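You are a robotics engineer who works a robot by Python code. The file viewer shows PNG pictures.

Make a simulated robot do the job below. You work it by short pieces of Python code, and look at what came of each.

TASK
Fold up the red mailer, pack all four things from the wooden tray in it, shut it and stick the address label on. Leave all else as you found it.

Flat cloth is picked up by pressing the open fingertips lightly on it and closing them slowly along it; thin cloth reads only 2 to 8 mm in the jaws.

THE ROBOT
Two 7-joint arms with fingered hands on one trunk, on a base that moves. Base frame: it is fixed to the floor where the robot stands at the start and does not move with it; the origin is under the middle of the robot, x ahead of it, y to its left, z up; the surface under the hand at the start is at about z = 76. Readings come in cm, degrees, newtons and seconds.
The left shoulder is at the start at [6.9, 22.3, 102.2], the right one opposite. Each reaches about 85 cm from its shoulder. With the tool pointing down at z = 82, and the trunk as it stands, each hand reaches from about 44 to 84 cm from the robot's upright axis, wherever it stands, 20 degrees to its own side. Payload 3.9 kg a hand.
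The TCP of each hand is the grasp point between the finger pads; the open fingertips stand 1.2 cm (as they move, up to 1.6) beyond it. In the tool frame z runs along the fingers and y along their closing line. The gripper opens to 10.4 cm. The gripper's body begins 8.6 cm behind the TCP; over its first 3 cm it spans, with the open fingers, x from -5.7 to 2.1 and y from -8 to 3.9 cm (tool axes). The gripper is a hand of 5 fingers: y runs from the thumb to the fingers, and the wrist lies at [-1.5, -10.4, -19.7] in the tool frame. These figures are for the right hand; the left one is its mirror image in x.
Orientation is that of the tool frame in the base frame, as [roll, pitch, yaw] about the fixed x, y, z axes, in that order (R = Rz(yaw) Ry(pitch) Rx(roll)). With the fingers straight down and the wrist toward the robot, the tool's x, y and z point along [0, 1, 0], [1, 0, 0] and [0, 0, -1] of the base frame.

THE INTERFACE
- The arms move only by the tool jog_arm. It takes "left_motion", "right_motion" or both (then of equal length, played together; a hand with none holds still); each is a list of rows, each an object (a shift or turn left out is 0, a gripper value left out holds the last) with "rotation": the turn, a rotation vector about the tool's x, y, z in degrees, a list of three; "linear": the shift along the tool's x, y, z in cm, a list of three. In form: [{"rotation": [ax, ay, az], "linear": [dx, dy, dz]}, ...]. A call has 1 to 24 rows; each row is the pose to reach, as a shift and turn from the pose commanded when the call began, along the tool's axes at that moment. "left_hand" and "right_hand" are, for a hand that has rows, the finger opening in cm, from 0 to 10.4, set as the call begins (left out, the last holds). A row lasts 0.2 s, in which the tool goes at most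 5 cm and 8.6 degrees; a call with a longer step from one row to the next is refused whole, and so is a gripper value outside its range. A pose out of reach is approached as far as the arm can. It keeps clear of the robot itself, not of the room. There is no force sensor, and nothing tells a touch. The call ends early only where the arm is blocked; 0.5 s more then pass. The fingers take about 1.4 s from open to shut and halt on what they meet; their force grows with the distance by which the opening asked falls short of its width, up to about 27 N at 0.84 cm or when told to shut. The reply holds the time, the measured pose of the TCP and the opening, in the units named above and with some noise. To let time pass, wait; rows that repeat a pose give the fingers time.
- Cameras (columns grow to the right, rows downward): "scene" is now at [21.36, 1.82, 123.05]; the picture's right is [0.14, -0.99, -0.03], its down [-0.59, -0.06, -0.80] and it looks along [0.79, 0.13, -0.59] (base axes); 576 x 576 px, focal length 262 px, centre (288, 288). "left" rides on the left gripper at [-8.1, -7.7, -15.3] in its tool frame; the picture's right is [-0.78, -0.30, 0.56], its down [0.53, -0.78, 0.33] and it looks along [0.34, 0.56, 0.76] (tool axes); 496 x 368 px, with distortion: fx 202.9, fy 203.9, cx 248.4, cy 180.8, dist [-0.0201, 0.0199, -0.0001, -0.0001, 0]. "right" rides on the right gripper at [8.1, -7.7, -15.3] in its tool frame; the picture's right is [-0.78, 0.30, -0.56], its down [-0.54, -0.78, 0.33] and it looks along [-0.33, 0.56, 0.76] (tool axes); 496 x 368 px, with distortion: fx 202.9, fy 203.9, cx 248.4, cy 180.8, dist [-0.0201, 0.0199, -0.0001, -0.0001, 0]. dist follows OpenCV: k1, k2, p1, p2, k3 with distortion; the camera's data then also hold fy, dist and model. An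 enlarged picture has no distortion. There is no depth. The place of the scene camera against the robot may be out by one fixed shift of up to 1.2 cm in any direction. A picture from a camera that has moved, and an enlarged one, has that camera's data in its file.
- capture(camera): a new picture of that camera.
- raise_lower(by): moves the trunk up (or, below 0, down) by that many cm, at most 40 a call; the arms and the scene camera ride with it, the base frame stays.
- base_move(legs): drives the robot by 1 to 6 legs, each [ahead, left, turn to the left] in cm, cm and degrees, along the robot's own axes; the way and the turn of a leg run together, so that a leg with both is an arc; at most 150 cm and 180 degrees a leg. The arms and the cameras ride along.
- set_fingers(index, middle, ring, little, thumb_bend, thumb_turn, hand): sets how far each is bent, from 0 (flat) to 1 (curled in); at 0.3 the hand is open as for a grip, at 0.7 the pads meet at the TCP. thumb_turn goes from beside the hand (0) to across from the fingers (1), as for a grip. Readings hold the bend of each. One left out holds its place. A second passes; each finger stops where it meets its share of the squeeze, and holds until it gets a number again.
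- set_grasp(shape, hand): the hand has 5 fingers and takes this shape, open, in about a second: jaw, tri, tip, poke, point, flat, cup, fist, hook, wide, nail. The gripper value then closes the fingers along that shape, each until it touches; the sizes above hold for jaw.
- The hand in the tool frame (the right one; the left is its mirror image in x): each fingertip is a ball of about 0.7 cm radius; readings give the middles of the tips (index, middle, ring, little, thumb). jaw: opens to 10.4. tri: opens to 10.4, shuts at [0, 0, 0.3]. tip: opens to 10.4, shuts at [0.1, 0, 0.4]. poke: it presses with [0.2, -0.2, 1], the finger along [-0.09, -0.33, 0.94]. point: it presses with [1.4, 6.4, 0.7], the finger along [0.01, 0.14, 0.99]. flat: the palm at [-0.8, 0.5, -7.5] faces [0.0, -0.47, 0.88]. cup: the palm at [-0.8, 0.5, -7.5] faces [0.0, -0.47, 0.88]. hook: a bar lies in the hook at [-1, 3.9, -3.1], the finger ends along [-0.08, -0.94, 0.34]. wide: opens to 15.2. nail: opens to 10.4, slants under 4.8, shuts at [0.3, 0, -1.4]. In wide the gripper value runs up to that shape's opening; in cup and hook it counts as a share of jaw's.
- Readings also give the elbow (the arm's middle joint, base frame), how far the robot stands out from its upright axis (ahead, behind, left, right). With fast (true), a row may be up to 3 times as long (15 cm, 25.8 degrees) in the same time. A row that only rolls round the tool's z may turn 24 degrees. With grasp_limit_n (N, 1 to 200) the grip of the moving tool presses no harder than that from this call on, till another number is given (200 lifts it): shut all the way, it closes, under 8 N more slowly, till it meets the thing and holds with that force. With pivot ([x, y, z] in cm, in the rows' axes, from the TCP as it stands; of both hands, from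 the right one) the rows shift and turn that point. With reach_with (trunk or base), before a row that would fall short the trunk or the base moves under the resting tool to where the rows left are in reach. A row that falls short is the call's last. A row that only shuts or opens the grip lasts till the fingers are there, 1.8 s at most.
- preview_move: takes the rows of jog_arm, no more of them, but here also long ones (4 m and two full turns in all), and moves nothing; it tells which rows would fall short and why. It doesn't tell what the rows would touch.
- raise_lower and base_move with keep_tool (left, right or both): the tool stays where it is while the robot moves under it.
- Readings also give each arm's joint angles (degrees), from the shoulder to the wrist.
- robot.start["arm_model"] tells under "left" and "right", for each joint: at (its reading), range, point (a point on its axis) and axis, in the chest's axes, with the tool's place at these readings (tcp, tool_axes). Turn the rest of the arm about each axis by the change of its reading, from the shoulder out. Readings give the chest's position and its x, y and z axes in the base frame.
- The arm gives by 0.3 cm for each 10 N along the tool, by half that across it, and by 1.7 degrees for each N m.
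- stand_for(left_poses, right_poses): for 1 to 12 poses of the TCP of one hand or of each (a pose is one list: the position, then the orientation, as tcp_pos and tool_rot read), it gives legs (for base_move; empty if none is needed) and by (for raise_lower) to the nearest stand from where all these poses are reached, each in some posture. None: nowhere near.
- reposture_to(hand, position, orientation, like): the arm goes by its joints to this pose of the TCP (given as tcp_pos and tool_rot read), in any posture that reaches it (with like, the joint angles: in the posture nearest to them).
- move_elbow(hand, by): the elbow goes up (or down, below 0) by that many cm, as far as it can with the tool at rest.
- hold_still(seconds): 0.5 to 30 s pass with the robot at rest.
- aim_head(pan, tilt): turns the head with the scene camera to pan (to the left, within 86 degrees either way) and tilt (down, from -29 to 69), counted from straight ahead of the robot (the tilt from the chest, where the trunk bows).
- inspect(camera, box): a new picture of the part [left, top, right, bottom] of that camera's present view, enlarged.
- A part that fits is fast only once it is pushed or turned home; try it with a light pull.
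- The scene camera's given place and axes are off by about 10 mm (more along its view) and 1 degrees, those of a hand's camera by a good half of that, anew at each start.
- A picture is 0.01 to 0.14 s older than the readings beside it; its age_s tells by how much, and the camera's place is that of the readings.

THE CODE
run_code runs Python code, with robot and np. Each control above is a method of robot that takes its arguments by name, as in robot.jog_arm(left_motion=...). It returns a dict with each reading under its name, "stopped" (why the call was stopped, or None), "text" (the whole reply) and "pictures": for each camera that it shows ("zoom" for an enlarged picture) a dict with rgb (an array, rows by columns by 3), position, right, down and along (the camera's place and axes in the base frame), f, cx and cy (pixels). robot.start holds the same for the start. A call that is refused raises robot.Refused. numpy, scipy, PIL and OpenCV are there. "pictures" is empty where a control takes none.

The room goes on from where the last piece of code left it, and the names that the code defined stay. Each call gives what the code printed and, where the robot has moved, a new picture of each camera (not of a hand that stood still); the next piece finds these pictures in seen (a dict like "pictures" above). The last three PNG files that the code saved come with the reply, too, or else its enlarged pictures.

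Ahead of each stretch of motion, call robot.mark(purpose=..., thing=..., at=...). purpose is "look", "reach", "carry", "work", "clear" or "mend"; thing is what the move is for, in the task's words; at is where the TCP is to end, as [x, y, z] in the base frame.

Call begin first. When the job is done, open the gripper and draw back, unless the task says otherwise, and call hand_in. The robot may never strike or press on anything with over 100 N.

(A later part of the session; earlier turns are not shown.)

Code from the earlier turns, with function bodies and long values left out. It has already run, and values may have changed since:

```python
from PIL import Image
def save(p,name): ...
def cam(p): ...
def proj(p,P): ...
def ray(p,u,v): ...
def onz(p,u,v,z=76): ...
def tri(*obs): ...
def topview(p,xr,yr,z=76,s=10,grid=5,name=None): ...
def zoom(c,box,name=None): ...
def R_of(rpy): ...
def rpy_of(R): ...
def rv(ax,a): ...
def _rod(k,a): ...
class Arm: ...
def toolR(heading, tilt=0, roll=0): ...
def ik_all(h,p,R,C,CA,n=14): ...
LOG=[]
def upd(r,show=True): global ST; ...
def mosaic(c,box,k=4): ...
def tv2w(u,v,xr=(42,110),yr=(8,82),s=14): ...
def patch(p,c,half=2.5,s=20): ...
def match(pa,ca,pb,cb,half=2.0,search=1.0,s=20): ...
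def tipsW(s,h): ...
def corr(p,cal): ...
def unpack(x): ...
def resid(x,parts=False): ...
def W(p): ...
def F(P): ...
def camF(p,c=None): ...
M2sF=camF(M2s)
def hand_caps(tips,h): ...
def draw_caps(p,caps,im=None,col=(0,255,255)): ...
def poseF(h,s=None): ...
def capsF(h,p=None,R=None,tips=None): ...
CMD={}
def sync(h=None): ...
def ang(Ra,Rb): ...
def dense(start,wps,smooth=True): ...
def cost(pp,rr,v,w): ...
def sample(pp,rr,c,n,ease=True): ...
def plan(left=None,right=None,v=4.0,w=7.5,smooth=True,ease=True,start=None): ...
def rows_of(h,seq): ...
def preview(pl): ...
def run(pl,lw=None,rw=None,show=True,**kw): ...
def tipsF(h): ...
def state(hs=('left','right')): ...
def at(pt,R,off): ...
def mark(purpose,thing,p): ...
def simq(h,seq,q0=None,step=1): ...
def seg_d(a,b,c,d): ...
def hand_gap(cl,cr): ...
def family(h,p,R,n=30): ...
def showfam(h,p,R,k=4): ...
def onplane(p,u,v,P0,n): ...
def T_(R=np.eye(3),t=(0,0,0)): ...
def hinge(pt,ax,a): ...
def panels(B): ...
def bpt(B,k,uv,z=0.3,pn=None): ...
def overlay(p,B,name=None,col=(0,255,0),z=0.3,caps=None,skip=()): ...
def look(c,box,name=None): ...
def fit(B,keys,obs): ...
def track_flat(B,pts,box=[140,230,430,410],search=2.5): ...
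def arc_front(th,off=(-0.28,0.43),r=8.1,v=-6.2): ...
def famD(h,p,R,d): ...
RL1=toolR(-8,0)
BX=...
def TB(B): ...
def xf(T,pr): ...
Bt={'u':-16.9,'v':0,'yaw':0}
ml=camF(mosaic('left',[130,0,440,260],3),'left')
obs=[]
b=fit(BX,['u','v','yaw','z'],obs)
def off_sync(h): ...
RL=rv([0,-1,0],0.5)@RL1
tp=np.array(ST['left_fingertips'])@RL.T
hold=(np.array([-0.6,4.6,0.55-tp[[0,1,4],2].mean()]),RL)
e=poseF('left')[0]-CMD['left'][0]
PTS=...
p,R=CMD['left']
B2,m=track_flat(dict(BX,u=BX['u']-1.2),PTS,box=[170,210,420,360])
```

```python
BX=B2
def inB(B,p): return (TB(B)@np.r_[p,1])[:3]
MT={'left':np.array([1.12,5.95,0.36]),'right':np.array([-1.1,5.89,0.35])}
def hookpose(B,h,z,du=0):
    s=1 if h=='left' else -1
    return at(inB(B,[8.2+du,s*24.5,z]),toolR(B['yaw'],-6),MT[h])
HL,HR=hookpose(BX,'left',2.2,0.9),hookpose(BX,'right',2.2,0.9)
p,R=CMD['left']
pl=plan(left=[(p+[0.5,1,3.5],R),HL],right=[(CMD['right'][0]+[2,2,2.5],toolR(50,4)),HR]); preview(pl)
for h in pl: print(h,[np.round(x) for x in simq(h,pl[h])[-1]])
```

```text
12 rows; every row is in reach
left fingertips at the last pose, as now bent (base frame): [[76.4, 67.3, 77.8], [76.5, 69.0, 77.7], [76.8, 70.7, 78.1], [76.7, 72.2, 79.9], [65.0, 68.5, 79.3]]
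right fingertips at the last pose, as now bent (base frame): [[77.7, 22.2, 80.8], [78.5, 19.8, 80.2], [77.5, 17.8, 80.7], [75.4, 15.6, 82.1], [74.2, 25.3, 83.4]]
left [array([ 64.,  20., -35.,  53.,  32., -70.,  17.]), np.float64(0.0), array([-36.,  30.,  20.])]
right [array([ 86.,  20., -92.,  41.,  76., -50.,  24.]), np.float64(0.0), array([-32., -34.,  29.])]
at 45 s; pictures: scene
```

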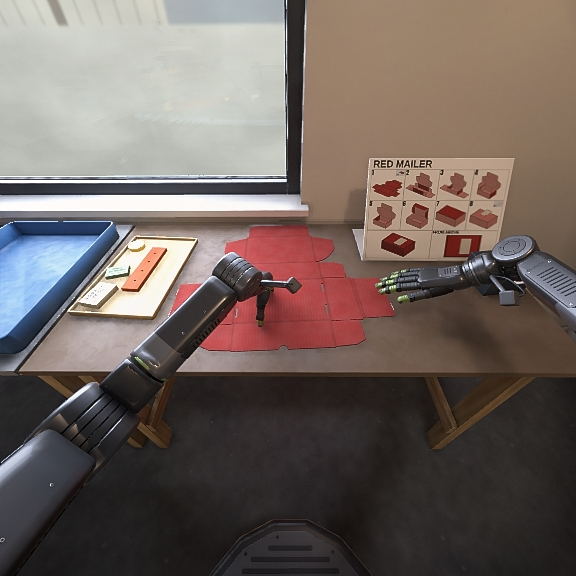

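```python
_run=run
def run(pl,lw=None,rw=None,show=True,**kw):
    n=len(next(iter(pl.values()))); k=int(np.ceil(n/24)); cuts=np.linspace(0,n,k+1).round().astype(int)
    for a,b in zip(cuts[:-1],cuts[1:]):
        args={h+'_motion':rows_of(h,pl[h][a:b]) for h in pl}
        if a==0:
            if lw is not None: args['left_hand']=lw
            if rw is not None: args['right_hand']=rw
        r=robot.jog_arm(**args,**kw); upd(r,False); LOG.append(r['text'])
        for h in pl: CMD[h]=pl[h][b-1]
        extra=[l for l in r['text'].split('\n') if not any(l.startswith(x) for x in ('time_s','left_','right_','trunk travel','robot x','stands out','chest','head pan','left joints allow','right joints allow'))]
        if extra: print('EXTRA',extra)
        if r['stopped']: print('STOPPED',r['stopped']); state(list(pl)); raise RuntimeError('stopped')
    if show: state(list(pl))
    return r
def resync(h):
    # in free air: take the measured pose as the commanded one
    CMD[h]=poseF(h)
mark('reach','red mailer side wings, to pull the blank',HR[0])
upd(robot.set_grasp(shape='jaw',hand='right'),False)
run(pl); sync()
run(plan(left=[hookpose(BX,'left',0.62,0.7)],right=[hookpose(BX,'right',0.62,0.7)],v=0.8))
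zoom('left',[185,125,309,217],'z1.png'); zoom('right',[190,125,314,217],'z2.png');
```

```text
left t 49.7 F [ 2.58 23.53  2.8 ] err [ 0.1  -0.09 -0.38] 0.8 deg w 9.72 q [64.0, 19.7, -35.5, 52.9, 31.8, -70.9, 16.8] elbowF [-35.  30.  20.]
   tipsF [[8.38, 23.16, 1.79], [8.25, 24.94, 1.67], [8.36, 26.59, 1.99], [8.17, 28.16, 3.96], [-3.24, 23.18, 3.34]] tool [[-0.66, 5.86, 0.31], [1.12, 5.83, 0.44], [2.76, 5.98, 0.1], [4.34, 5.64, -1.84], [-0.05, -5.85, 0.15]]
right t 49.7 F [  4.99 -23.01   3.23] err [-0.02  0.08  0.06] 0.1 deg w 9.83 q [85.1, 21.8, -89.7, 44.0, 73.0, -51.7, 25.2] elbowF [-32. -35.  29.]
   tipsF [[10.67, -22.07, 2.37], [10.87, -23.77, 2.18], [11.11, -25.51, 2.59], [11.08, -27.05, 4.53], [-0.89, -23.27, 3.63]] tool [[0.63, 5.78, 0.25], [-1.08, 5.9, 0.43], [-2.83, 6.01, 0.0], [-4.36, 5.69, -1.92], [0.06, -5.9, 0.21]]
left t 51.1 F [ 2.35 23.59  1.81] err [ 0.07 -0.01  0.21] 0.2 deg w 9.71 q [62.5, 20.2, -35.4, 53.7, 31.4, -69.5, 17.1] elbowF [-36.  30.  19.]
   tipsF [[8.17, 23.23, 0.88], [8.03, 25.0, 0.75], [8.14, 26.65, 1.07], [7.92, 28.22, 3.04], [-3.48, 23.25, 2.28]] tool [[-0.66, 5.86, 0.31], [1.12, 5.83, 0.44], [2.76, 5.98, 0.1], [4.34, 5.64, -1.84], [-0.05, -5.85, 0.15]]
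right t 51.1 F [  4.72 -23.11   1.74] err [-0.09 -0.01  0.15] 0.2 deg w 9.83 q [83.5, 21.9, -89.7, 43.7, 72.1, -50.0, 25.5] elbowF [-31. -35.  28.]
   tipsF [[10.41, -22.17, 0.9], [10.6, -23.88, 0.71], [10.85, -25.61, 1.12], [10.8, -27.15, 3.06], [-1.16, -23.37, 2.12]] tool [[0.63, 5.78, 0.25], [-1.08, 5.9, 0.43], [-2.83, 6.01, 0.0], [-4.36, 5.69, -1.92], [0.06, -5.9, 0.21]]
at 52 s; pictures: scene, right, left, z1.png, z2.png
```

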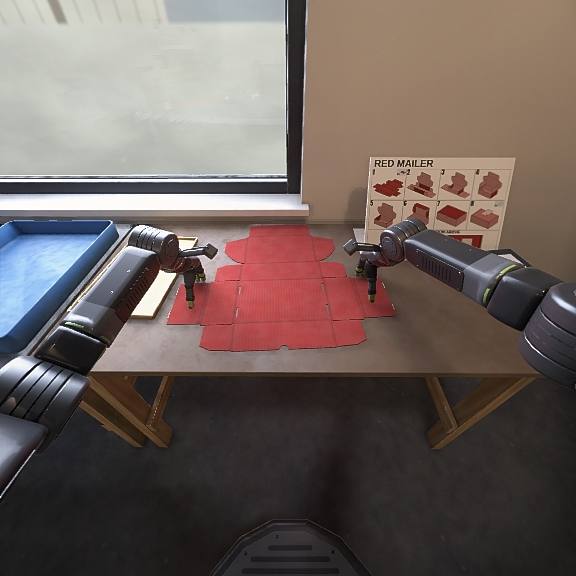

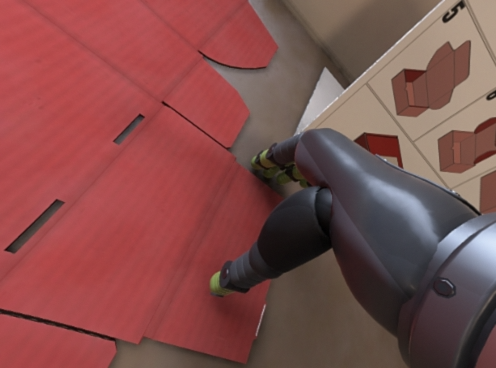

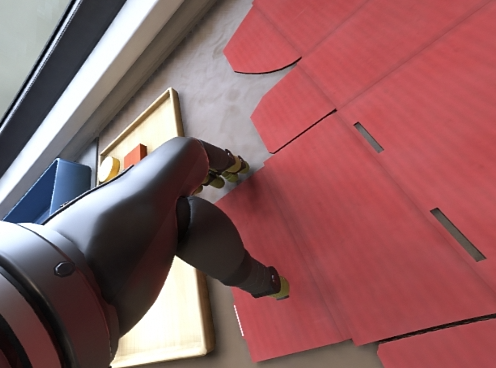

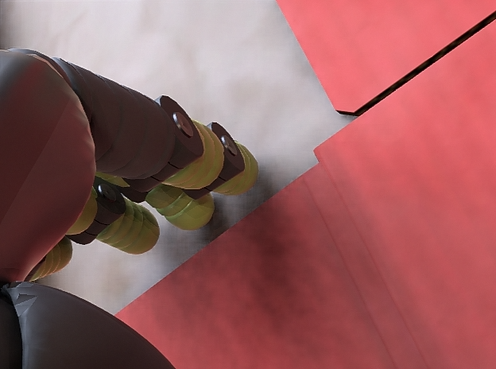

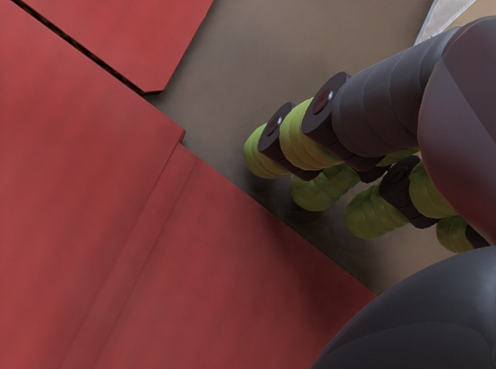

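```python
B1=dict(u=-3.5,v=0,yaw=2.0)
mark('work','red mailer, slid over the table edge',hookpose(Bt,'right',0.5)[0])
run(plan(left=[hookpose(BX,'left',0.42,0.3),hookpose(B1,'left',0.42,-0.2)],right=[hookpose(BX,'right',0.45,0.3),hookpose(B1,'right',0.45,-0.2)],v=1.2))
PT2=[('efL',(-14.2,19.65)),('efR',(-14.2,-19.65)),('wR',(28.1,-18.6)),('base',(4.2,-11.9)),('base',(-4.2,-11.9)),('base',(-4.2,11.9)),('f',(-15.3,0))]
B2,m=track_flat(dict(B1,u=-2),PT2,box=[170,210,420,380],search=3); overlay(m,B2,'z1.png');
```

```text
left t 53.5 F [-2.14 23.23  1.7 ] err [ 0.06 -0.21  0.3 ] 0.7 deg w 9.54 q [54.1, 25.9, -34.1, 71.3, 31.3, -74.5, 22.0] elbowF [-39.  33.  17.]
   tipsF [[3.6, 22.93, 0.95], [3.58, 24.54, 0.72], [3.71, 26.19, 1.04], [3.49, 27.77, 3.0], [-7.97, 22.97, 2.09]] tool [[-0.49, 5.77, 0.21], [1.12, 5.83, 0.44], [2.76, 5.98, 0.1], [4.34, 5.64, -1.84], [-0.05, -5.85, 0.15]]
right t 53.5 F [ -0.49 -23.62   1.49] err [ 0.01 -0.31  0.07] 0.6 deg w 9.82 q [84.7, 32.8, -94.5, 66.6, 63.9, -51.8, 42.6] elbowF [-34. -41.  29.]
   tipsF [[5.27, -22.79, 0.65], [5.37, -24.5, 0.5], [5.59, -26.24, 0.93], [5.51, -27.76, 2.88], [-6.38, -23.78, 1.84]] tool [[0.63, 5.84, 0.27], [-1.08, 5.9, 0.43], [-2.83, 6.01, 0.0], [-4.36, 5.69, -1.92], [0.06, -5.9, 0.21]]
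fit {'u': -3.47, 'v': -0.02, 'yaw': 2.14} res [0.06 0.02 0.02 0.01 0.03 0.04 0.04]
at 54 s; pictures: scene, right, left, z1.png
```

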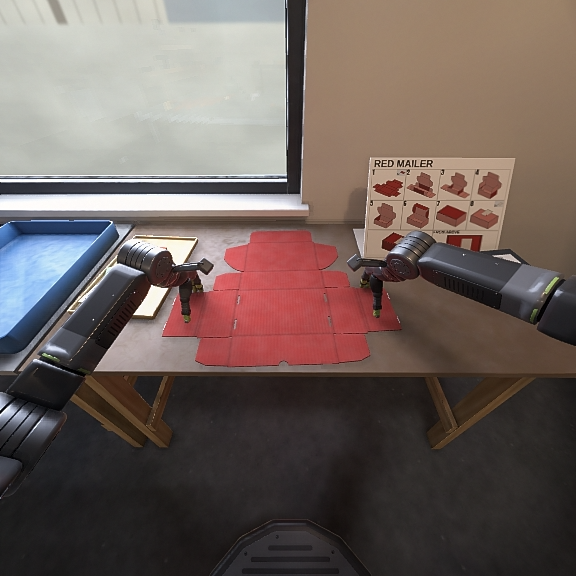

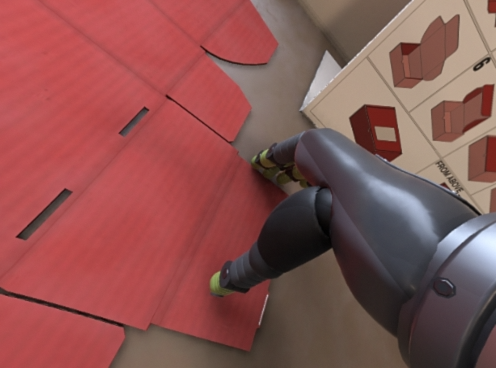

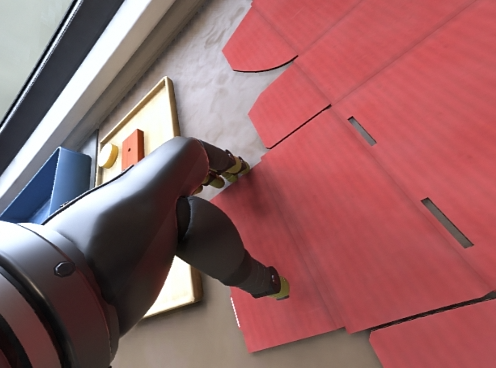

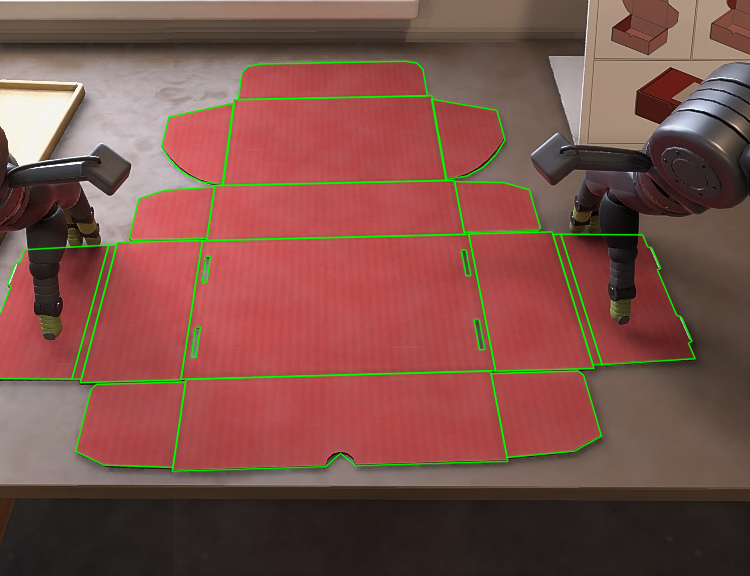

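```python
run(plan(left=[hookpose(Bt,'left',0.42,-0.2)],right=[hookpose(Bt,'right',0.45,-0.2)],v=1.8))
BX,m=track_flat(dict(Bt),[('wL',(28.1,18.6)),('wR',(28.1,-18.6)),('base',(4.2,-11.9)),('base',(-4.2,-11.9)),('base',(-4.2,11.9)),('base',(4.2,11.9)),('f',(-15.3,0))],box=[130,250,440,440],search=2); overlay(m,BX,'z1.png');
```

```text
left t 58.5 F [-14.87  23.31   1.63] err [-0.09 -0.07  0.23] 0.6 deg w 9.42 q [36.6, 39.7, -30.8, 105.0, 33.6, -82.6, 33.0] elbowF [-48.  40.  14.]
   tipsF [[-8.92, 22.66, 0.88], [-9.14, 24.38, 0.69], [-8.92, 26.05, 0.96], [-9.08, 27.64, 2.92], [-20.71, 23.27, 2.03]] tool [[-0.63, 6.0, 0.18], [1.09, 5.79, 0.39], [2.76, 5.98, 0.1], [4.34, 5.64, -1.84], [-0.05, -5.85, 0.15]]
right t 58.5 F [-14.61 -23.51   1.62] err [ 0.11 -0.11  0.2 ] 0.8 deg w 9.82 q [83.7, 50.8, -97.8, 105.8, 47.4, -61.4, 68.9] elbowF [-40. -49.  30.]
   tipsF [[-8.82, -22.91, 0.81], [-8.78, -24.62, 0.65], [-8.63, -26.37, 1.07], [-8.78, -27.89, 3.02], [-20.5, -23.43, 1.95]] tool [[0.63, 5.84, 0.27], [-1.08, 5.9, 0.43], [-2.83, 6.01, 0.0], [-4.36, 5.69, -1.92], [0.06, -5.9, 0.21]]
fit {'u': -16.83, 'v': -0.07, 'yaw': 0.44} res [0.05 0.02 0.05 0.03 0.02 0.03 0.03]
at 59 s; pictures: scene, right, left, z1.png
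```

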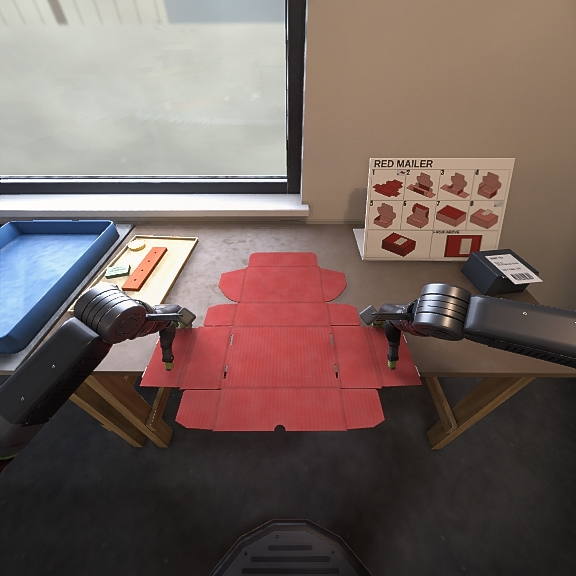

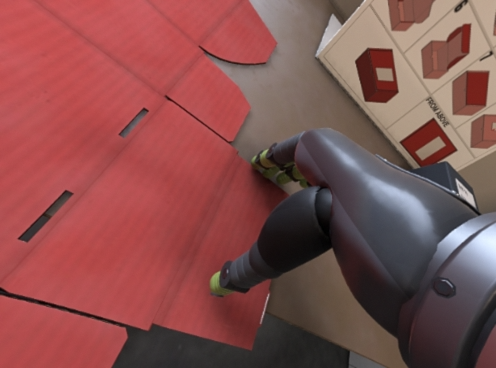

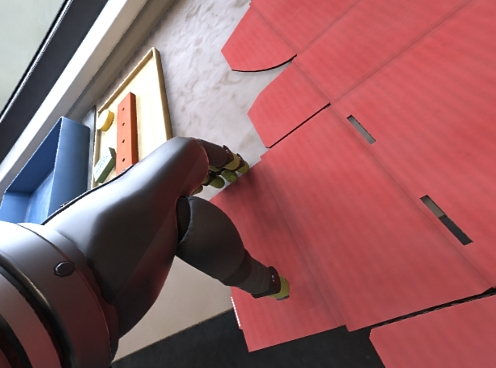

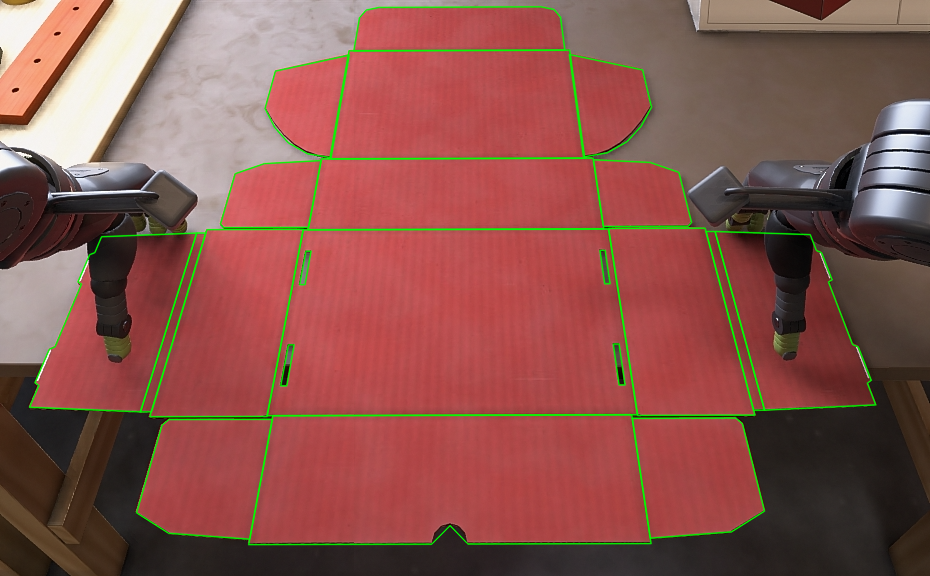

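```python
FM=np.array([-1.15,10.58,-2.06])
RL=toolR(-5,0.5); tp=np.array(ST['left_fingertips'])@RL.T
holdS=(np.array([BX['u']-1.05,4.6,0.92-tp[[0,1,4],2].mean()]),RL)
pl_,pr_=CMD['left'],CMD['right']
Rwait=at((-1.5,-25,6),toolR(60,8),FM)
pl=plan(left=[(pl_[0]+[0.5,0,2.2],pl_[1]),(holdS[0]+[0,3,2.4],RL),(holdS[0]+[0,0,1.0],RL)],right=[(pr_[0]+[0.7,-0.5,2.5],pr_[1]),Rwait]); preview(pl)
mark('reach','red mailer back wall',Rwait[0]); run(pl,lw=10.4)
upd(robot.set_grasp(shape='flat',hand='right'),False); print(ST['right_bend']); sync(); state(['right'])
zoom('scene',[330,250,474,394],'z1.png');
```

```text
11 rows; every row is in reach
left fingertips at the last pose, as now bent (base frame): [[53.8, 50.0, 78.0], [54.1, 51.7, 77.8], [54.6, 53.3, 78.2], [54.5, 54.9, 80.0], [42.4, 53.0, 78.0]]
right fingertips at the last pose, as now bent (base frame): [[57.2, 18.0, 79.1], [58.6, 17.0, 79.1], [60.0, 16.0, 79.4], [60.8, 14.6, 81.2], [50.7, 8.2, 77.6]]
left t 64.5 F [-18.24   4.57   2.06] err [-0.36 -0.03 -0.09] 0.2 deg w 9.42 q [39.1, 20.2, -47.1, 111.6, 13.1, -91.4, 46.2] elbowF [-44.  30.  10.]
   tipsF [[-12.31, 3.42, 1.92], [-12.29, 5.12, 1.69], [-12.04, 6.8, 1.99], [-12.26, 8.41, 3.92], [-24.07, 5.02, 1.87]] tool [[-0.63, 6.0, 0.18], [1.06, 5.87, 0.4], [2.76, 5.98, 0.1], [4.34, 5.64, -1.84], [-0.05, -5.85, 0.15]]
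right t 64.5 F [ -7.56 -33.55   2.58] err [ 0.03 -0.3   0.09] 0.3 deg w 9.82 q [74.2, 52.6, -80.4, 63.8, 123.2, -52.7, -67.1] elbowF [-42. -49.  28.]
   tipsF [[-5.21, -28.3, 3.07], [-3.67, -28.98, 2.94], [-2.13, -29.81, 3.38], [-1.09, -31.07, 5.24], [-10.52, -38.56, 1.58]] tool [[0.59, 5.74, 0.28], [-1.08, 5.9, 0.43], [-2.83, 6.01, 0.0], [-4.36, 5.69, -1.92], [0.06, -5.9, 0.21]]
[0.03, 0.04, 0.04, 0.07, 0.34, 0.21]
right t 65.4 F [ -7.55 -33.53   2.6 ] err [0. 0. 0.] 0.0 deg w 0.0 q [74.3, 52.6, -80.4, 63.9, 123.2, -52.7, -67.1] elbowF [-42. -49.  28.]
   tipsF [[-4.14, -25.47, 5.69], [-1.7, -25.68, 5.48], [-0.31, -27.28, 5.84], [0.4, -30.48, 6.64], [-9.45, -27.14, 7.78]] tool [[1.08, 9.03, -1.89], [-1.14, 10.03, -1.54], [-3.15, 9.39, -1.99], [-5.36, 7.11, -3.11], [4.84, 5.24, -4.51]]
at 66 s; pictures: scene, right, left, z1.png
```

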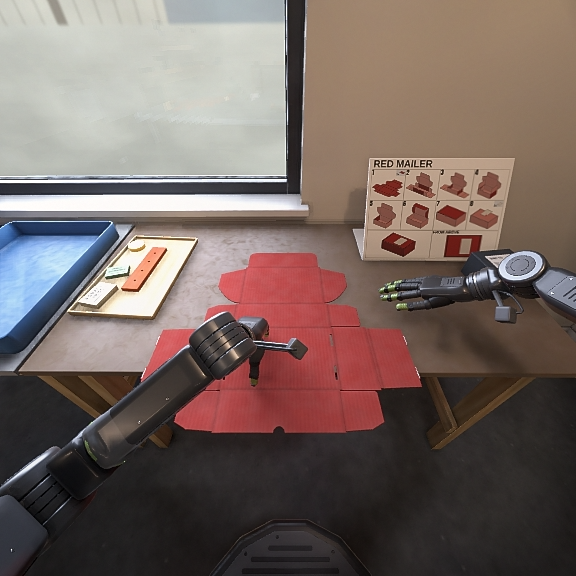

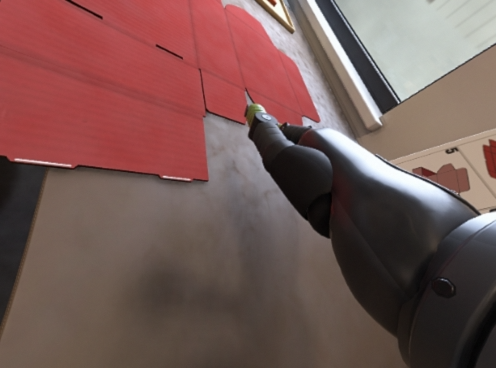

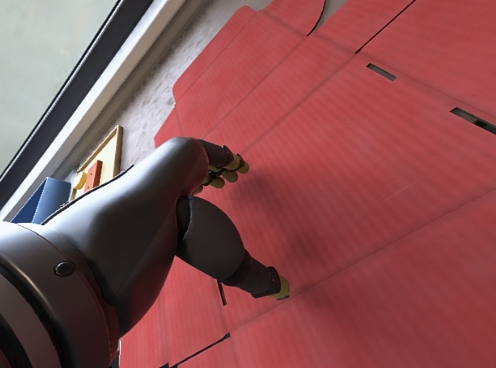

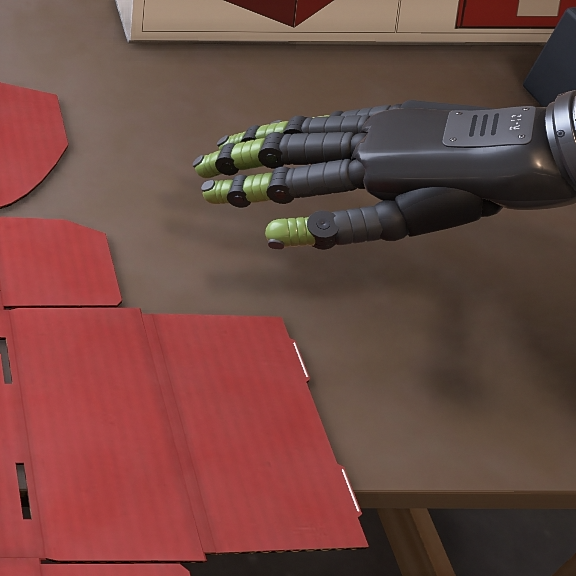

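```python
upd(robot.set_fingers(hand='right',thumb_bend=0.55,thumb_turn=0.15),False); print(ST['right_bend']); state(['right'])
PT3=[('wL',(28.1,18.6)),('wR',(28.1,-18.6)),('base',(4.2,-11.9)),('base',(-4.2,-11.9)),('efR',(-14.2,-19.65)),('iR',(-7.3,-29.2)),('f',(-15.3,0))]
BX,m=track_flat(BX,PT3,box=[130,250,440,440],search=1.5)
EDGE=np.array([-20.95,0,-0.06])
def rock(pr,a):
    R=rv([0,-1,0],a); return (EDGE+R@(pr[0]-EDGE),R@pr[1])
p,R=CMD['left']
hS=(np.array([p[0]+0.2+(BX['u']+16.83),p[1],p[2]-0.95]),R)
mark('work','red mailer, rocked on the table edge',rock(hS,14)[0])
run(plan(left=[hS]+[rock(hS,a) for a in (4,9,14)],v=0.8,w=2.5))
zoom('right',[100,0,348,184],'z1.png'); zoom('scene',[230,230,450,450],'z2.png');
```

```text
[0.01, 0.0, 0.0, 0.01, 0.76, 0.19]
right t 68.8 F [ -7.55 -33.54   2.59] err [ 0.   -0.01 -0.01] 0.2 deg w 9.07 q [74.2, 52.6, -80.4, 63.8, 123.2, -52.7, -67.1] elbowF [-42. -49.  28.]
   tipsF [[-4.06, -25.23, 5.98], [-1.5, -25.21, 6.05], [0.05, -27.12, 6.33], [0.59, -30.32, 7.02], [-13.99, -28.75, 7.08]] tool [[1.11, 9.33, -2.13], [-1.1, 10.62, -2.02], [-3.39, 9.78, -2.42], [-5.46, 7.4, -3.44], [7.96, 1.55, -4.34]]
fit {'u': -17.07, 'v': -0.07, 'yaw': 0.27} res [0.03 0.03 0.02 0.02 0.01 0.03 0.01]
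left t 71.4 F [-18.42   4.56   1.78] err [0.23 0.   0.06] 0.5 deg w 9.2 q [32.9, 23.4, -51.4, 117.4, -2.9, -82.4, 50.9] elbowF [-48.  32.   8.]
   tipsF [[-12.62, 3.43, 3.03], [-12.56, 5.12, 2.82], [-12.38, 6.81, 3.17], [-13.05, 8.41, 5.01], [-24.04, 5.01, 0.22]] tool [[-0.63, 6.0, 0.18], [1.06, 5.87, 0.4], [2.76, 5.98, 0.1], [4.34, 5.64, -1.84], [-0.05, -5.85, 0.15]]
at 72 s; pictures: scene, right, left, z1.png, z2.png
```

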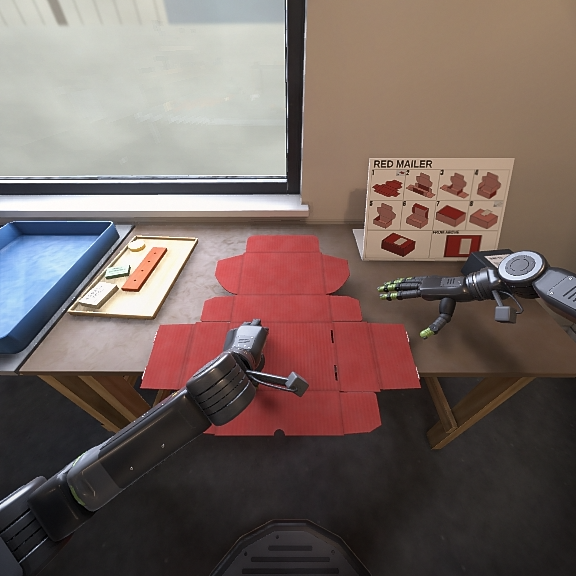

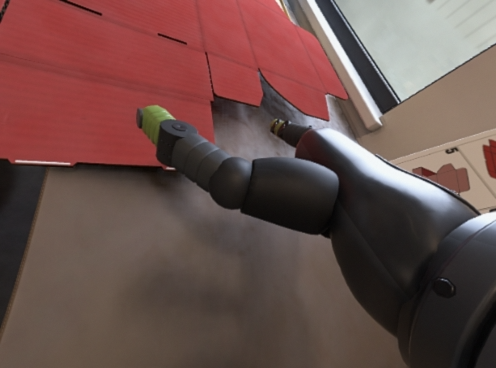

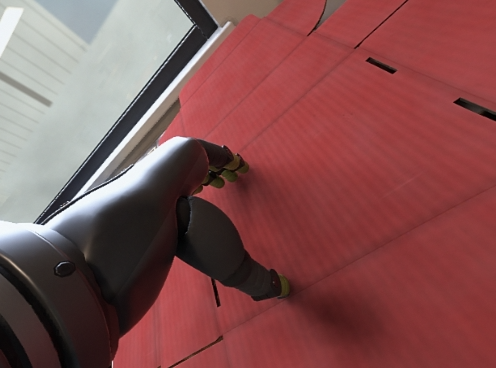

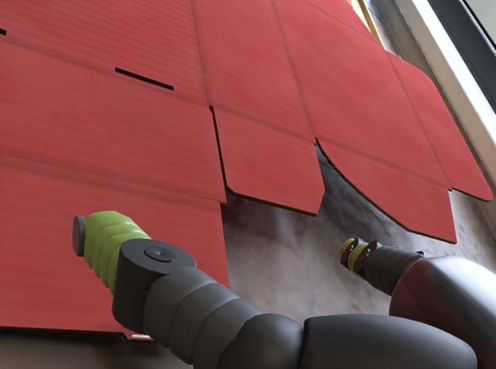

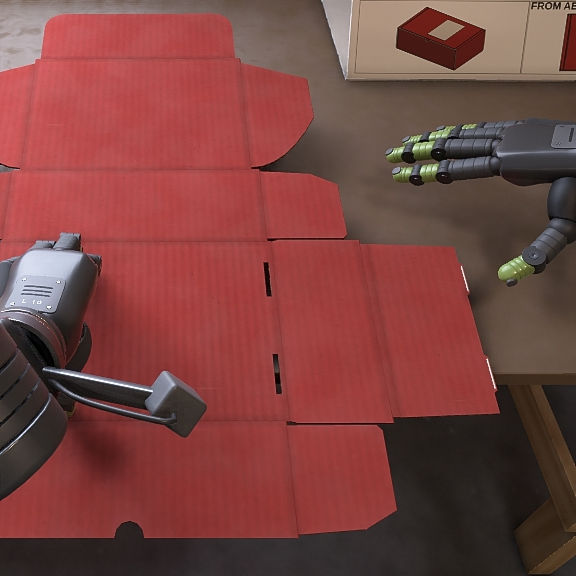

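```python
upd(robot.set_fingers(hand='right',thumb_bend=0.0,thumb_turn=0.2),False); print(ST['right_bend']); state(['right'])
zs=look('scene',[230,230,450,450]); zr=look('right',[100,0,348,184])
B=dict(BX,pitch=-13,z=1.0)
obs=[(zs,'ebR',(14.2,-19.65),(343,187)),(zs,'wR',(28.1,-18.6),(309,78)),(zs,'l',(31.3,-11.5),(241,59)),(zs,'iR',(7.3,-29.15),(456,247)),(zs,'iR',(-7.3,-29.15),(499,413)),(zs,'base',(4.2,-11.9),(267,279)),(zs,'base',(-4.2,-11.9),(277,374)),(zs,'efR',(-14.2,-19.65),(397,511)),(zs,'f',(-16.05,-12.25),(299,537)),
(zr,'ebR',(14.2,-19.65),(317,214)),(zr,'wR',(28.1,-18.6),(456,242)),(zr,'wR',(22.6,-18.6),(409,229)),(zr,'base',(4.2,-11.9),(145,79))]
B=fit(B,['u','v','yaw','z','pitch','b','l','f'],obs)
Image.fromarray(np.hstack([overlay(zs,B)[:369],overlay(zr,B)[:369]])).save('z1.png')
for k,a in (('ebR',(8.6,-19.65)),('ebR',(14.2,-19.65)),('b',(15.9,-12.25)),('wR',(22.6,-18.6)),('iR',(7.3,-29)),('t',(38.9,0))): print(k,bpt(B,k,a,0).round(2))
```

```text
[0.0, 0.0, 0.0, 0.0, 0.05, 0.2]
right t 74.7 F [ -7.57 -33.55   2.6 ] err [-0.02 -0.02  0.  ] 0.0 deg w 16.41 q [74.2, 52.5, -80.4, 63.6, 123.2, -52.8, -67.2] elbowF [-42. -49.  28.]
   tipsF [[-4.05, -25.16, 6.0], [-1.49, -25.23, 6.04], [0.05, -27.14, 6.32], [0.69, -30.23, 7.15], [-19.35, -34.24, 8.04]] tool [[1.15, 9.41, -2.15], [-1.1, 10.62, -2.02], [-3.39, 9.78, -2.42], [-5.49, 7.56, -3.56], [9.86, -5.69, -6.27]]
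fit {'u': -17.05, 'v': -0.17, 'yaw': -0.04, 'z': 0.71, 'pitch': -12.36, 'b': -5.44, 'l': 3.04, 'f': 4.08} res [0.45 0.3  0.13 0.09 0.15 0.16 0.07 0.04 0.11 0.1  0.24 0.03 0.25]
ebR [ -8.67 -19.83   2.49]
ebR [ -3.11 -19.83   3.16]
b [ -1.41 -12.43   3.37]
wR [  5.19 -18.79   4.52]
iR [ -9.94 -29.17   2.27]
t [21.26 -0.2   7.34]
at 75 s; pictures: scene, right, z1.png
```

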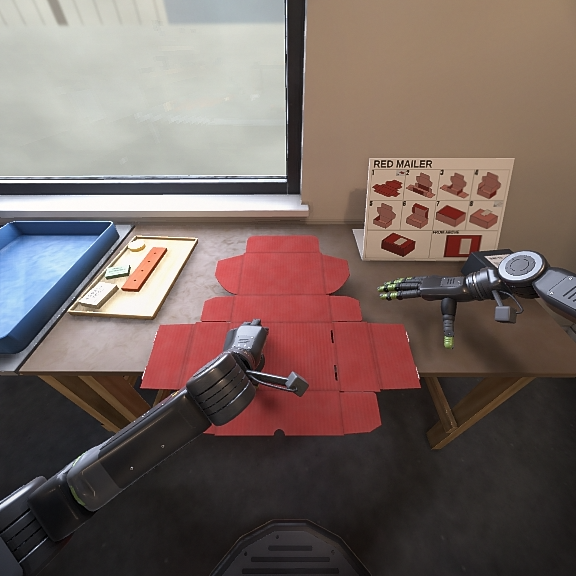

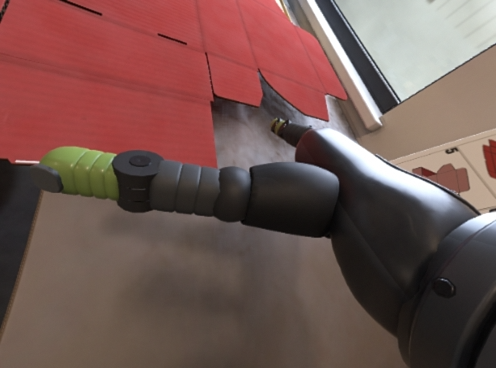

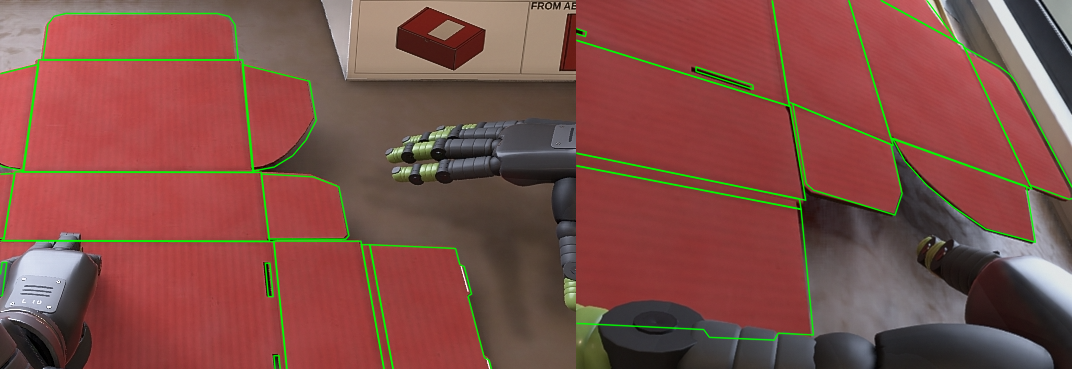

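```python
FI=np.array([1.15,9.41,-2.15])
Rsp=toolR(50,3)
w1=at((4.3,-22.0,2.0),Rsp,FI); w2=at((4.5,-18.5,1.1),Rsp,FI); w3=at((4.5,-14.0,1.1),Rsp,FI)
pl=plan(right=[w1,w2,w3],v=2.0); preview(pl); print([np.round(x) for x in simq('right',pl['right'])[-1]])
mark('reach','red mailer back wall and lid',w3[0]); run(pl)
zoom('right',[150,20,398,204],'z1.png'); zoom('scene',[280,230,424,374],'z2.png');
```

```text
11 rows; every row is in reach
right fingertips at the last pose, as now bent (base frame): [[68.4, 31.0, 77.2], [70.8, 30.1, 77.0], [71.7, 27.9, 77.4], [71.5, 24.7, 78.4], [51.1, 26.6, 80.5]]
[array([ 78.,  31., -90.,  49., 113., -42., -47.]), np.float64(0.0), array([-35., -40.,  26.])]
right t 79.6 F [ -0.59 -21.76  -1.69] err [ 0.    0.09 -0.15] 0.3 deg w 16.59 q [78.6, 31.5, -90.6, 51.0, 113.2, -41.2, -45.9] elbowF [-35. -40.  27.]
   tipsF [[4.34, -14.04, 0.86], [6.97, -14.38, 0.86], [8.04, -16.28, 1.22], [8.34, -19.6, 2.25], [-12.15, -20.22, 4.35]] tool [[1.14, 9.2, -2.09], [-1.1, 10.62, -2.02], [-3.14, 9.86, -2.41], [-5.49, 7.56, -3.56], [9.87, -5.89, -6.37]]
at 80 s; pictures: scene, right, z1.png, z2.png
```

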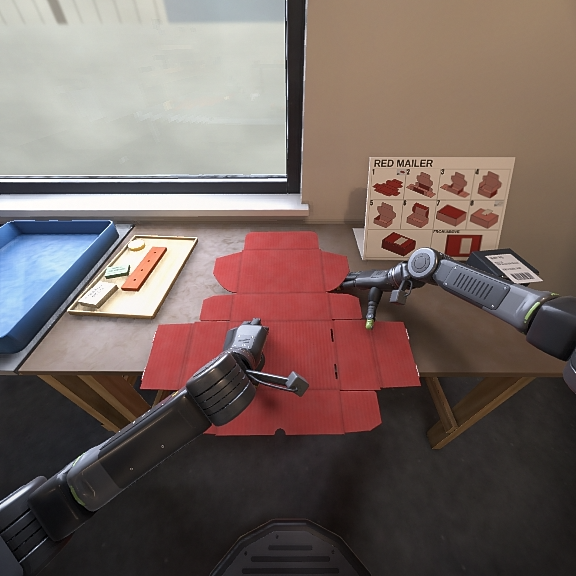

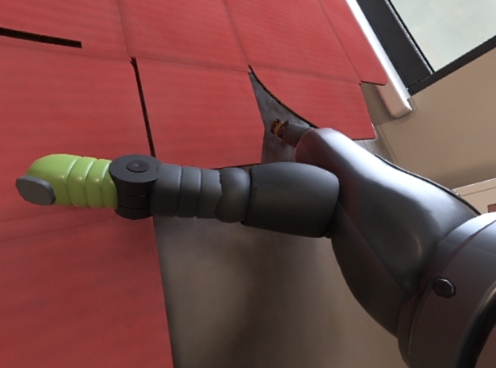

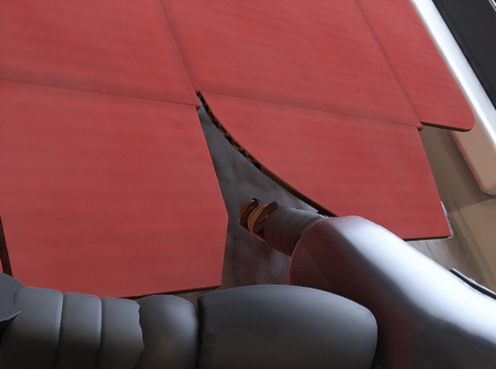

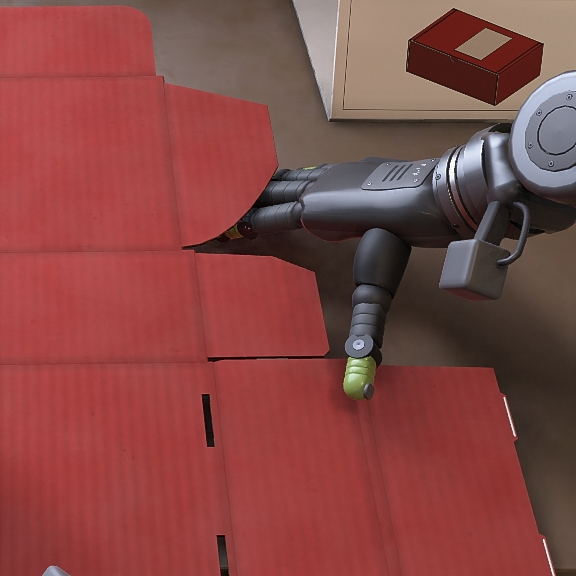

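```python
def back_arc(th,r=13.4,v=-10.0,off=0.9,u0=None):
    t=np.radians(th); c=np.array([(BX['u'] if u0 is None else u0)+7.95,v,0.1])
    return c+r*np.array([np.cos(t),0,np.sin(t)])+off*np.array([np.sin(t),0,-np.cos(t)])
hP=rock(hS,-4.5)
w4=at(back_arc(16),toolR(50,10),FI)
mark('work','red mailer back wall',at(back_arc(90),toolR(72,14),FI)[0])
run(plan(left=[rock(hS,5),hP],right=[at((4.4,-12,1.8),toolR(50,6),FI),w4],v=1.0,w=3))
wp=[at(back_arc(t),toolR(50+(t-16)*0.3,10+(t-16)*0.06),FI) for t in (28,40,52,64)]
pl=plan(right=wp,v=1.8); preview(pl); run(pl); state(['left'])
zoom('scene',[170,200,450,480],'z2.png');
```

```text
left t 82.3 F [-17.71   4.8    1.51] err [0.49 0.23 0.61] 2.1 deg w 10.1 q [40.0, 19.4, -46.5, 108.9, 15.0, -92.1, 45.4] elbowF [-44.  29.  10.]
   tipsF [[-11.79, 3.7, 1.11], [-11.69, 5.48, 1.01], [-11.54, 7.08, 1.18], [-11.68, 8.68, 3.13], [-23.51, 5.29, 1.5]] tool [[-0.63, 6.0, 0.18], [1.15, 5.96, 0.28], [2.76, 5.98, 0.1], [4.34, 5.64, -1.84], [0.03, -5.82, 0.22]]
right t 82.3 F [ -0.71 -17.72  -1.12] err [ 0.12 -0.17 -0.3 ] 0.6 deg w 16.63 q [76.9, 32.3, -90.4, 57.7, 113.0, -32.5, -42.8] elbowF [-35. -40.  26.]
   tipsF [[4.2, -10.45, 2.24], [6.65, -10.71, 2.53], [7.72, -12.66, 2.9], [7.91, -16.05, 3.66], [-12.69, -16.55, 4.16]] tool [[0.97, 9.16, -1.86], [-1.07, 10.58, -1.91], [-3.14, 9.86, -2.41], [-5.49, 7.56, -3.56], [9.87, -5.89, -6.37]]
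8 rows; every row is in reach
right fingertips at the last pose, as now bent (base frame): [[62.0, 35.4, 87.4], [64.5, 35.5, 87.8], [65.8, 33.6, 88.1], [66.4, 30.3, 88.6], [46.1, 26.9, 88.4]]
right t 84.5 F [ -5.21 -18.45   7.55] err [-0.05 -0.11 -0.01] 0.5 deg w 16.63 q [81.1, 42.3, -84.5, 71.1, 119.0, -45.0, -52.9] elbowF [-37. -45.  28.]
   tipsF [[-2.17, -10.29, 11.48], [0.11, -9.97, 11.79], [1.58, -11.65, 12.08], [2.59, -14.92, 12.71], [-17.23, -20.53, 12.41]] tool [[0.83, 9.32, -1.94], [-1.08, 10.64, -1.95], [-3.14, 9.86, -2.41], [-5.49, 7.56, -3.56], [9.87, -5.89, -6.37]]
left t 84.5 F [-17.73   4.72   1.67] err [0.47 0.16 0.77] 2.4 deg w 9.6 q [40.2, 19.4, -46.4, 109.1, 15.0, -92.2, 45.3] elbowF [-44.  30.  10.]
   tipsF [[-11.81, 3.62, 1.3], [-12.08, 5.14, 0.94], [-11.56, 7.01, 1.37], [-11.71, 8.61, 3.32], [-23.72, 5.24, 1.59]] tool [[-0.63, 6.0, 0.18], [0.86, 5.62, 0.55], [2.76, 5.98, 0.1], [4.34, 5.64, -1.84], [0.04, -6.01, 0.26]]
at 85 s; pictures: scene, right, left, z2.png
```

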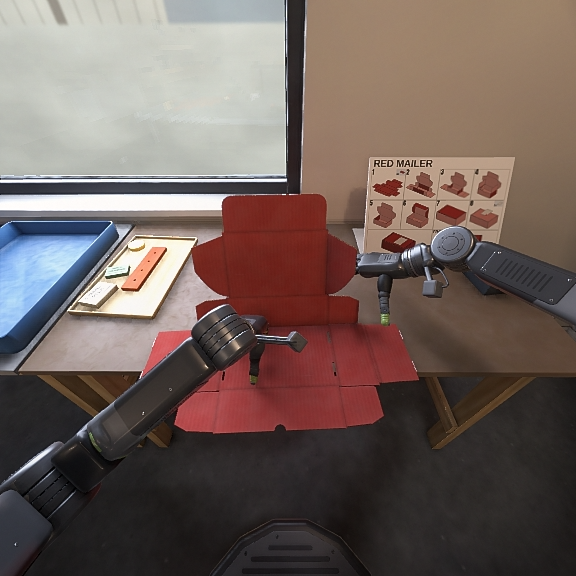

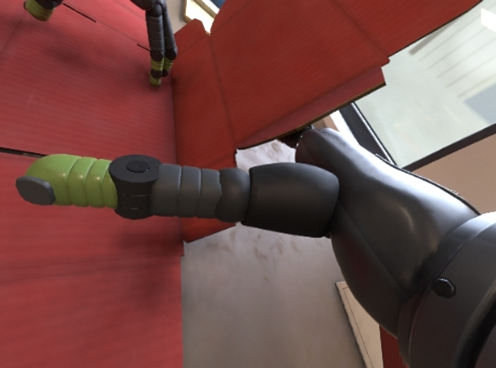

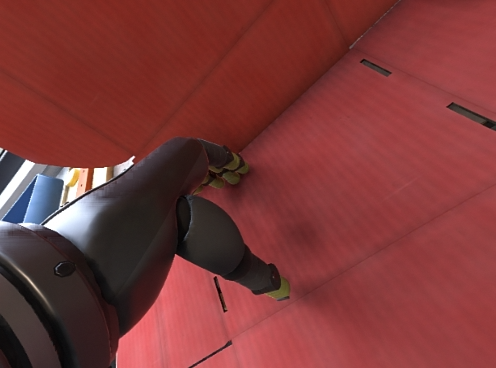

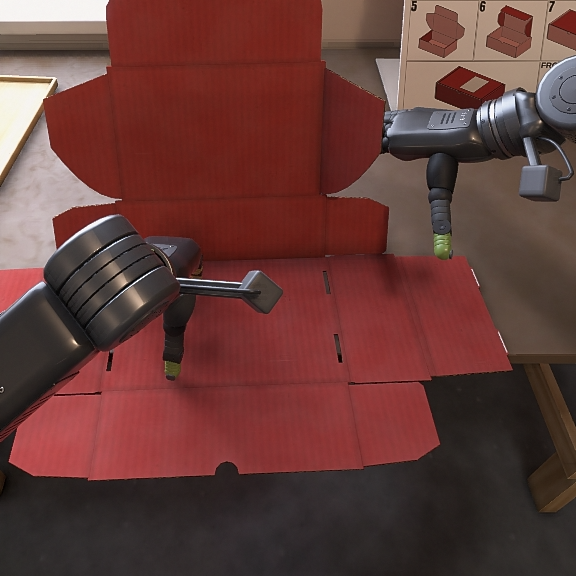

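```python
zs=look('scene',[170,200,450,480])
obs=[(zs,'base',(4.2,-11.9),(326,282)),(zs,'base',(-4.2,-11.9),(338,348)),(zs,'iR',(-7.3,-29.15),(512,371)),(zs,'iR',(7.3,-29.15),(467,257)),(zs,'efR',(-14.2,-19.65),(440,444)),(zs,'f',(-16.05,-12.25),(362,469)),(zs,'f',(-16.05,12.25),(89,479)),(zs,'efL',(-14.2,19.65),(10,463)),
(zs,'ebR',(14.2,-19.65),(389,207)),(zs,'ebL',(14.2,19.65),(53,218)),(zs,'l',(31.3,11.5),(106,67)),(zs,'l',(31.3,-11.5),(326,61)),(zs,'wL',(28.1,18.6),(43,99)),(zs,'wR',(28.1,-18.6),(384,98))]
B=fit(dict(BX,b=60),['u','v','yaw','b','l','wR','f'],obs); overlay(zs,B,'z1.png');
```

```text
fit {'u': -16.79, 'v': 0.3, 'yaw': 2.42, 'b': 65.86, 'l': 0.33, 'wR': 40.06, 'f': -0.52} res [0.04 0.02 0.13 0.32 0.05 0.15 0.15 0.12 0.12 0.04 0.21 0.13 0.16 0.15]
at 85 s; pictures: z1.png
```

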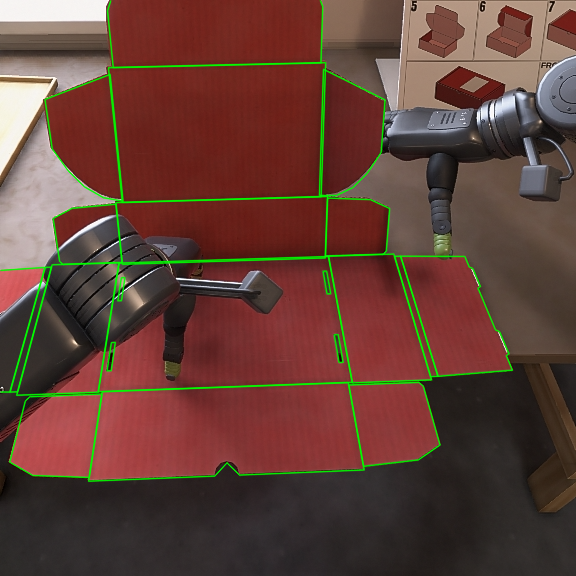

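```python
BX=B
Rb=lambda t: toolR(min(50+(t-16)*0.3,76),10+(t-16)*0.06)
ba=lambda t: at(back_arc(t,u0=-16.35),Rb(t),FI)
run(plan(right=[ba(t) for t in (76,88,100,108)],v=1.8)); state(['left'])
za=look('scene',[150,170,450,470],'z1.png')
mark('clear','red mailer back wall',ba(72)[0])
run(plan(right=[ba(t) for t in (96,84,72)],v=1.8)); state(['left'])
zs=look('scene',[150,170,450,470],'z2.png')
```

```text
right t 86.7 F [-12.73 -18.42   8.58] err [-0.11  0.09  0.04] 0.4 deg w 16.75 q [77.7, 50.9, -81.4, 84.7, 123.5, -49.1, -61.0] elbowF [-41. -49.  28.]
   tipsF [[-11.47, -9.97, 13.1], [-9.27, -9.27, 13.3], [-7.49, -10.63, 13.54], [-5.85, -13.65, 14.04], [-24.13, -23.11, 13.12]] tool [[0.87, 9.4, -2.09], [-1.08, 10.64, -1.95], [-3.14, 9.86, -2.41], [-5.49, 7.56, -3.56], [9.87, -5.89, -6.37]]
left t 86.7 F [-18.06   4.73   1.58] err [0.14 0.16 0.68] 2.1 deg w 10.14 q [40.0, 19.4, -46.5, 109.1, 15.1, -92.0, 45.3] elbowF [-44.  30.  10.]
   tipsF [[-12.15, 3.59, 1.19], [-12.19, 5.31, 1.04], [-11.88, 6.97, 1.25], [-12.02, 8.58, 3.2], [-24.05, 5.27, 1.53]] tool [[-0.63, 6.0, 0.18], [1.08, 5.82, 0.33], [2.76, 5.98, 0.1], [4.34, 5.64, -1.84], [0.04, -6.01, 0.26]]
right t 88.9 F [ -5.87 -18.25   8.22] err [-0.11  0.17 -0.08] 0.4 deg w 16.67 q [81.0, 42.5, -83.3, 71.0, 121.1, -47.4, -56.3] elbowF [-38. -45.  28.]
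   tipsF [[-3.48, -9.77, 12.73], [-0.99, -9.59, 12.63], [0.56, -11.2, 12.9], [1.73, -14.43, 13.47], [-17.79, -21.0, 12.99]] tool [[1.14, 9.55, -2.32], [-1.08, 10.64, -1.95], [-3.14, 9.86, -2.41], [-5.49, 7.56, -3.56], [9.87, -5.89, -6.37]]
left t 88.9 F [-18.07   4.77   1.57] err [0.13 0.2  0.67] 2.0 deg w 10.14 q [40.1, 19.4, -46.5, 109.3, 15.2, -92.3, 45.3] elbowF [-44.  30.  10.]
   tipsF [[-12.15, 3.64, 1.17], [-12.06, 5.36, 0.92], [-11.89, 7.02, 1.23], [-12.03, 8.63, 3.18], [-24.06, 5.3, 1.53]] tool [[-0.63, 6.0, 0.18], [1.09, 5.96, 0.42], [2.76, 5.98, 0.1], [4.34, 5.64, -1.84], [0.04, -6.01, 0.26]]
at 89 s; pictures: scene, right, left, z1.png, z2.png
```

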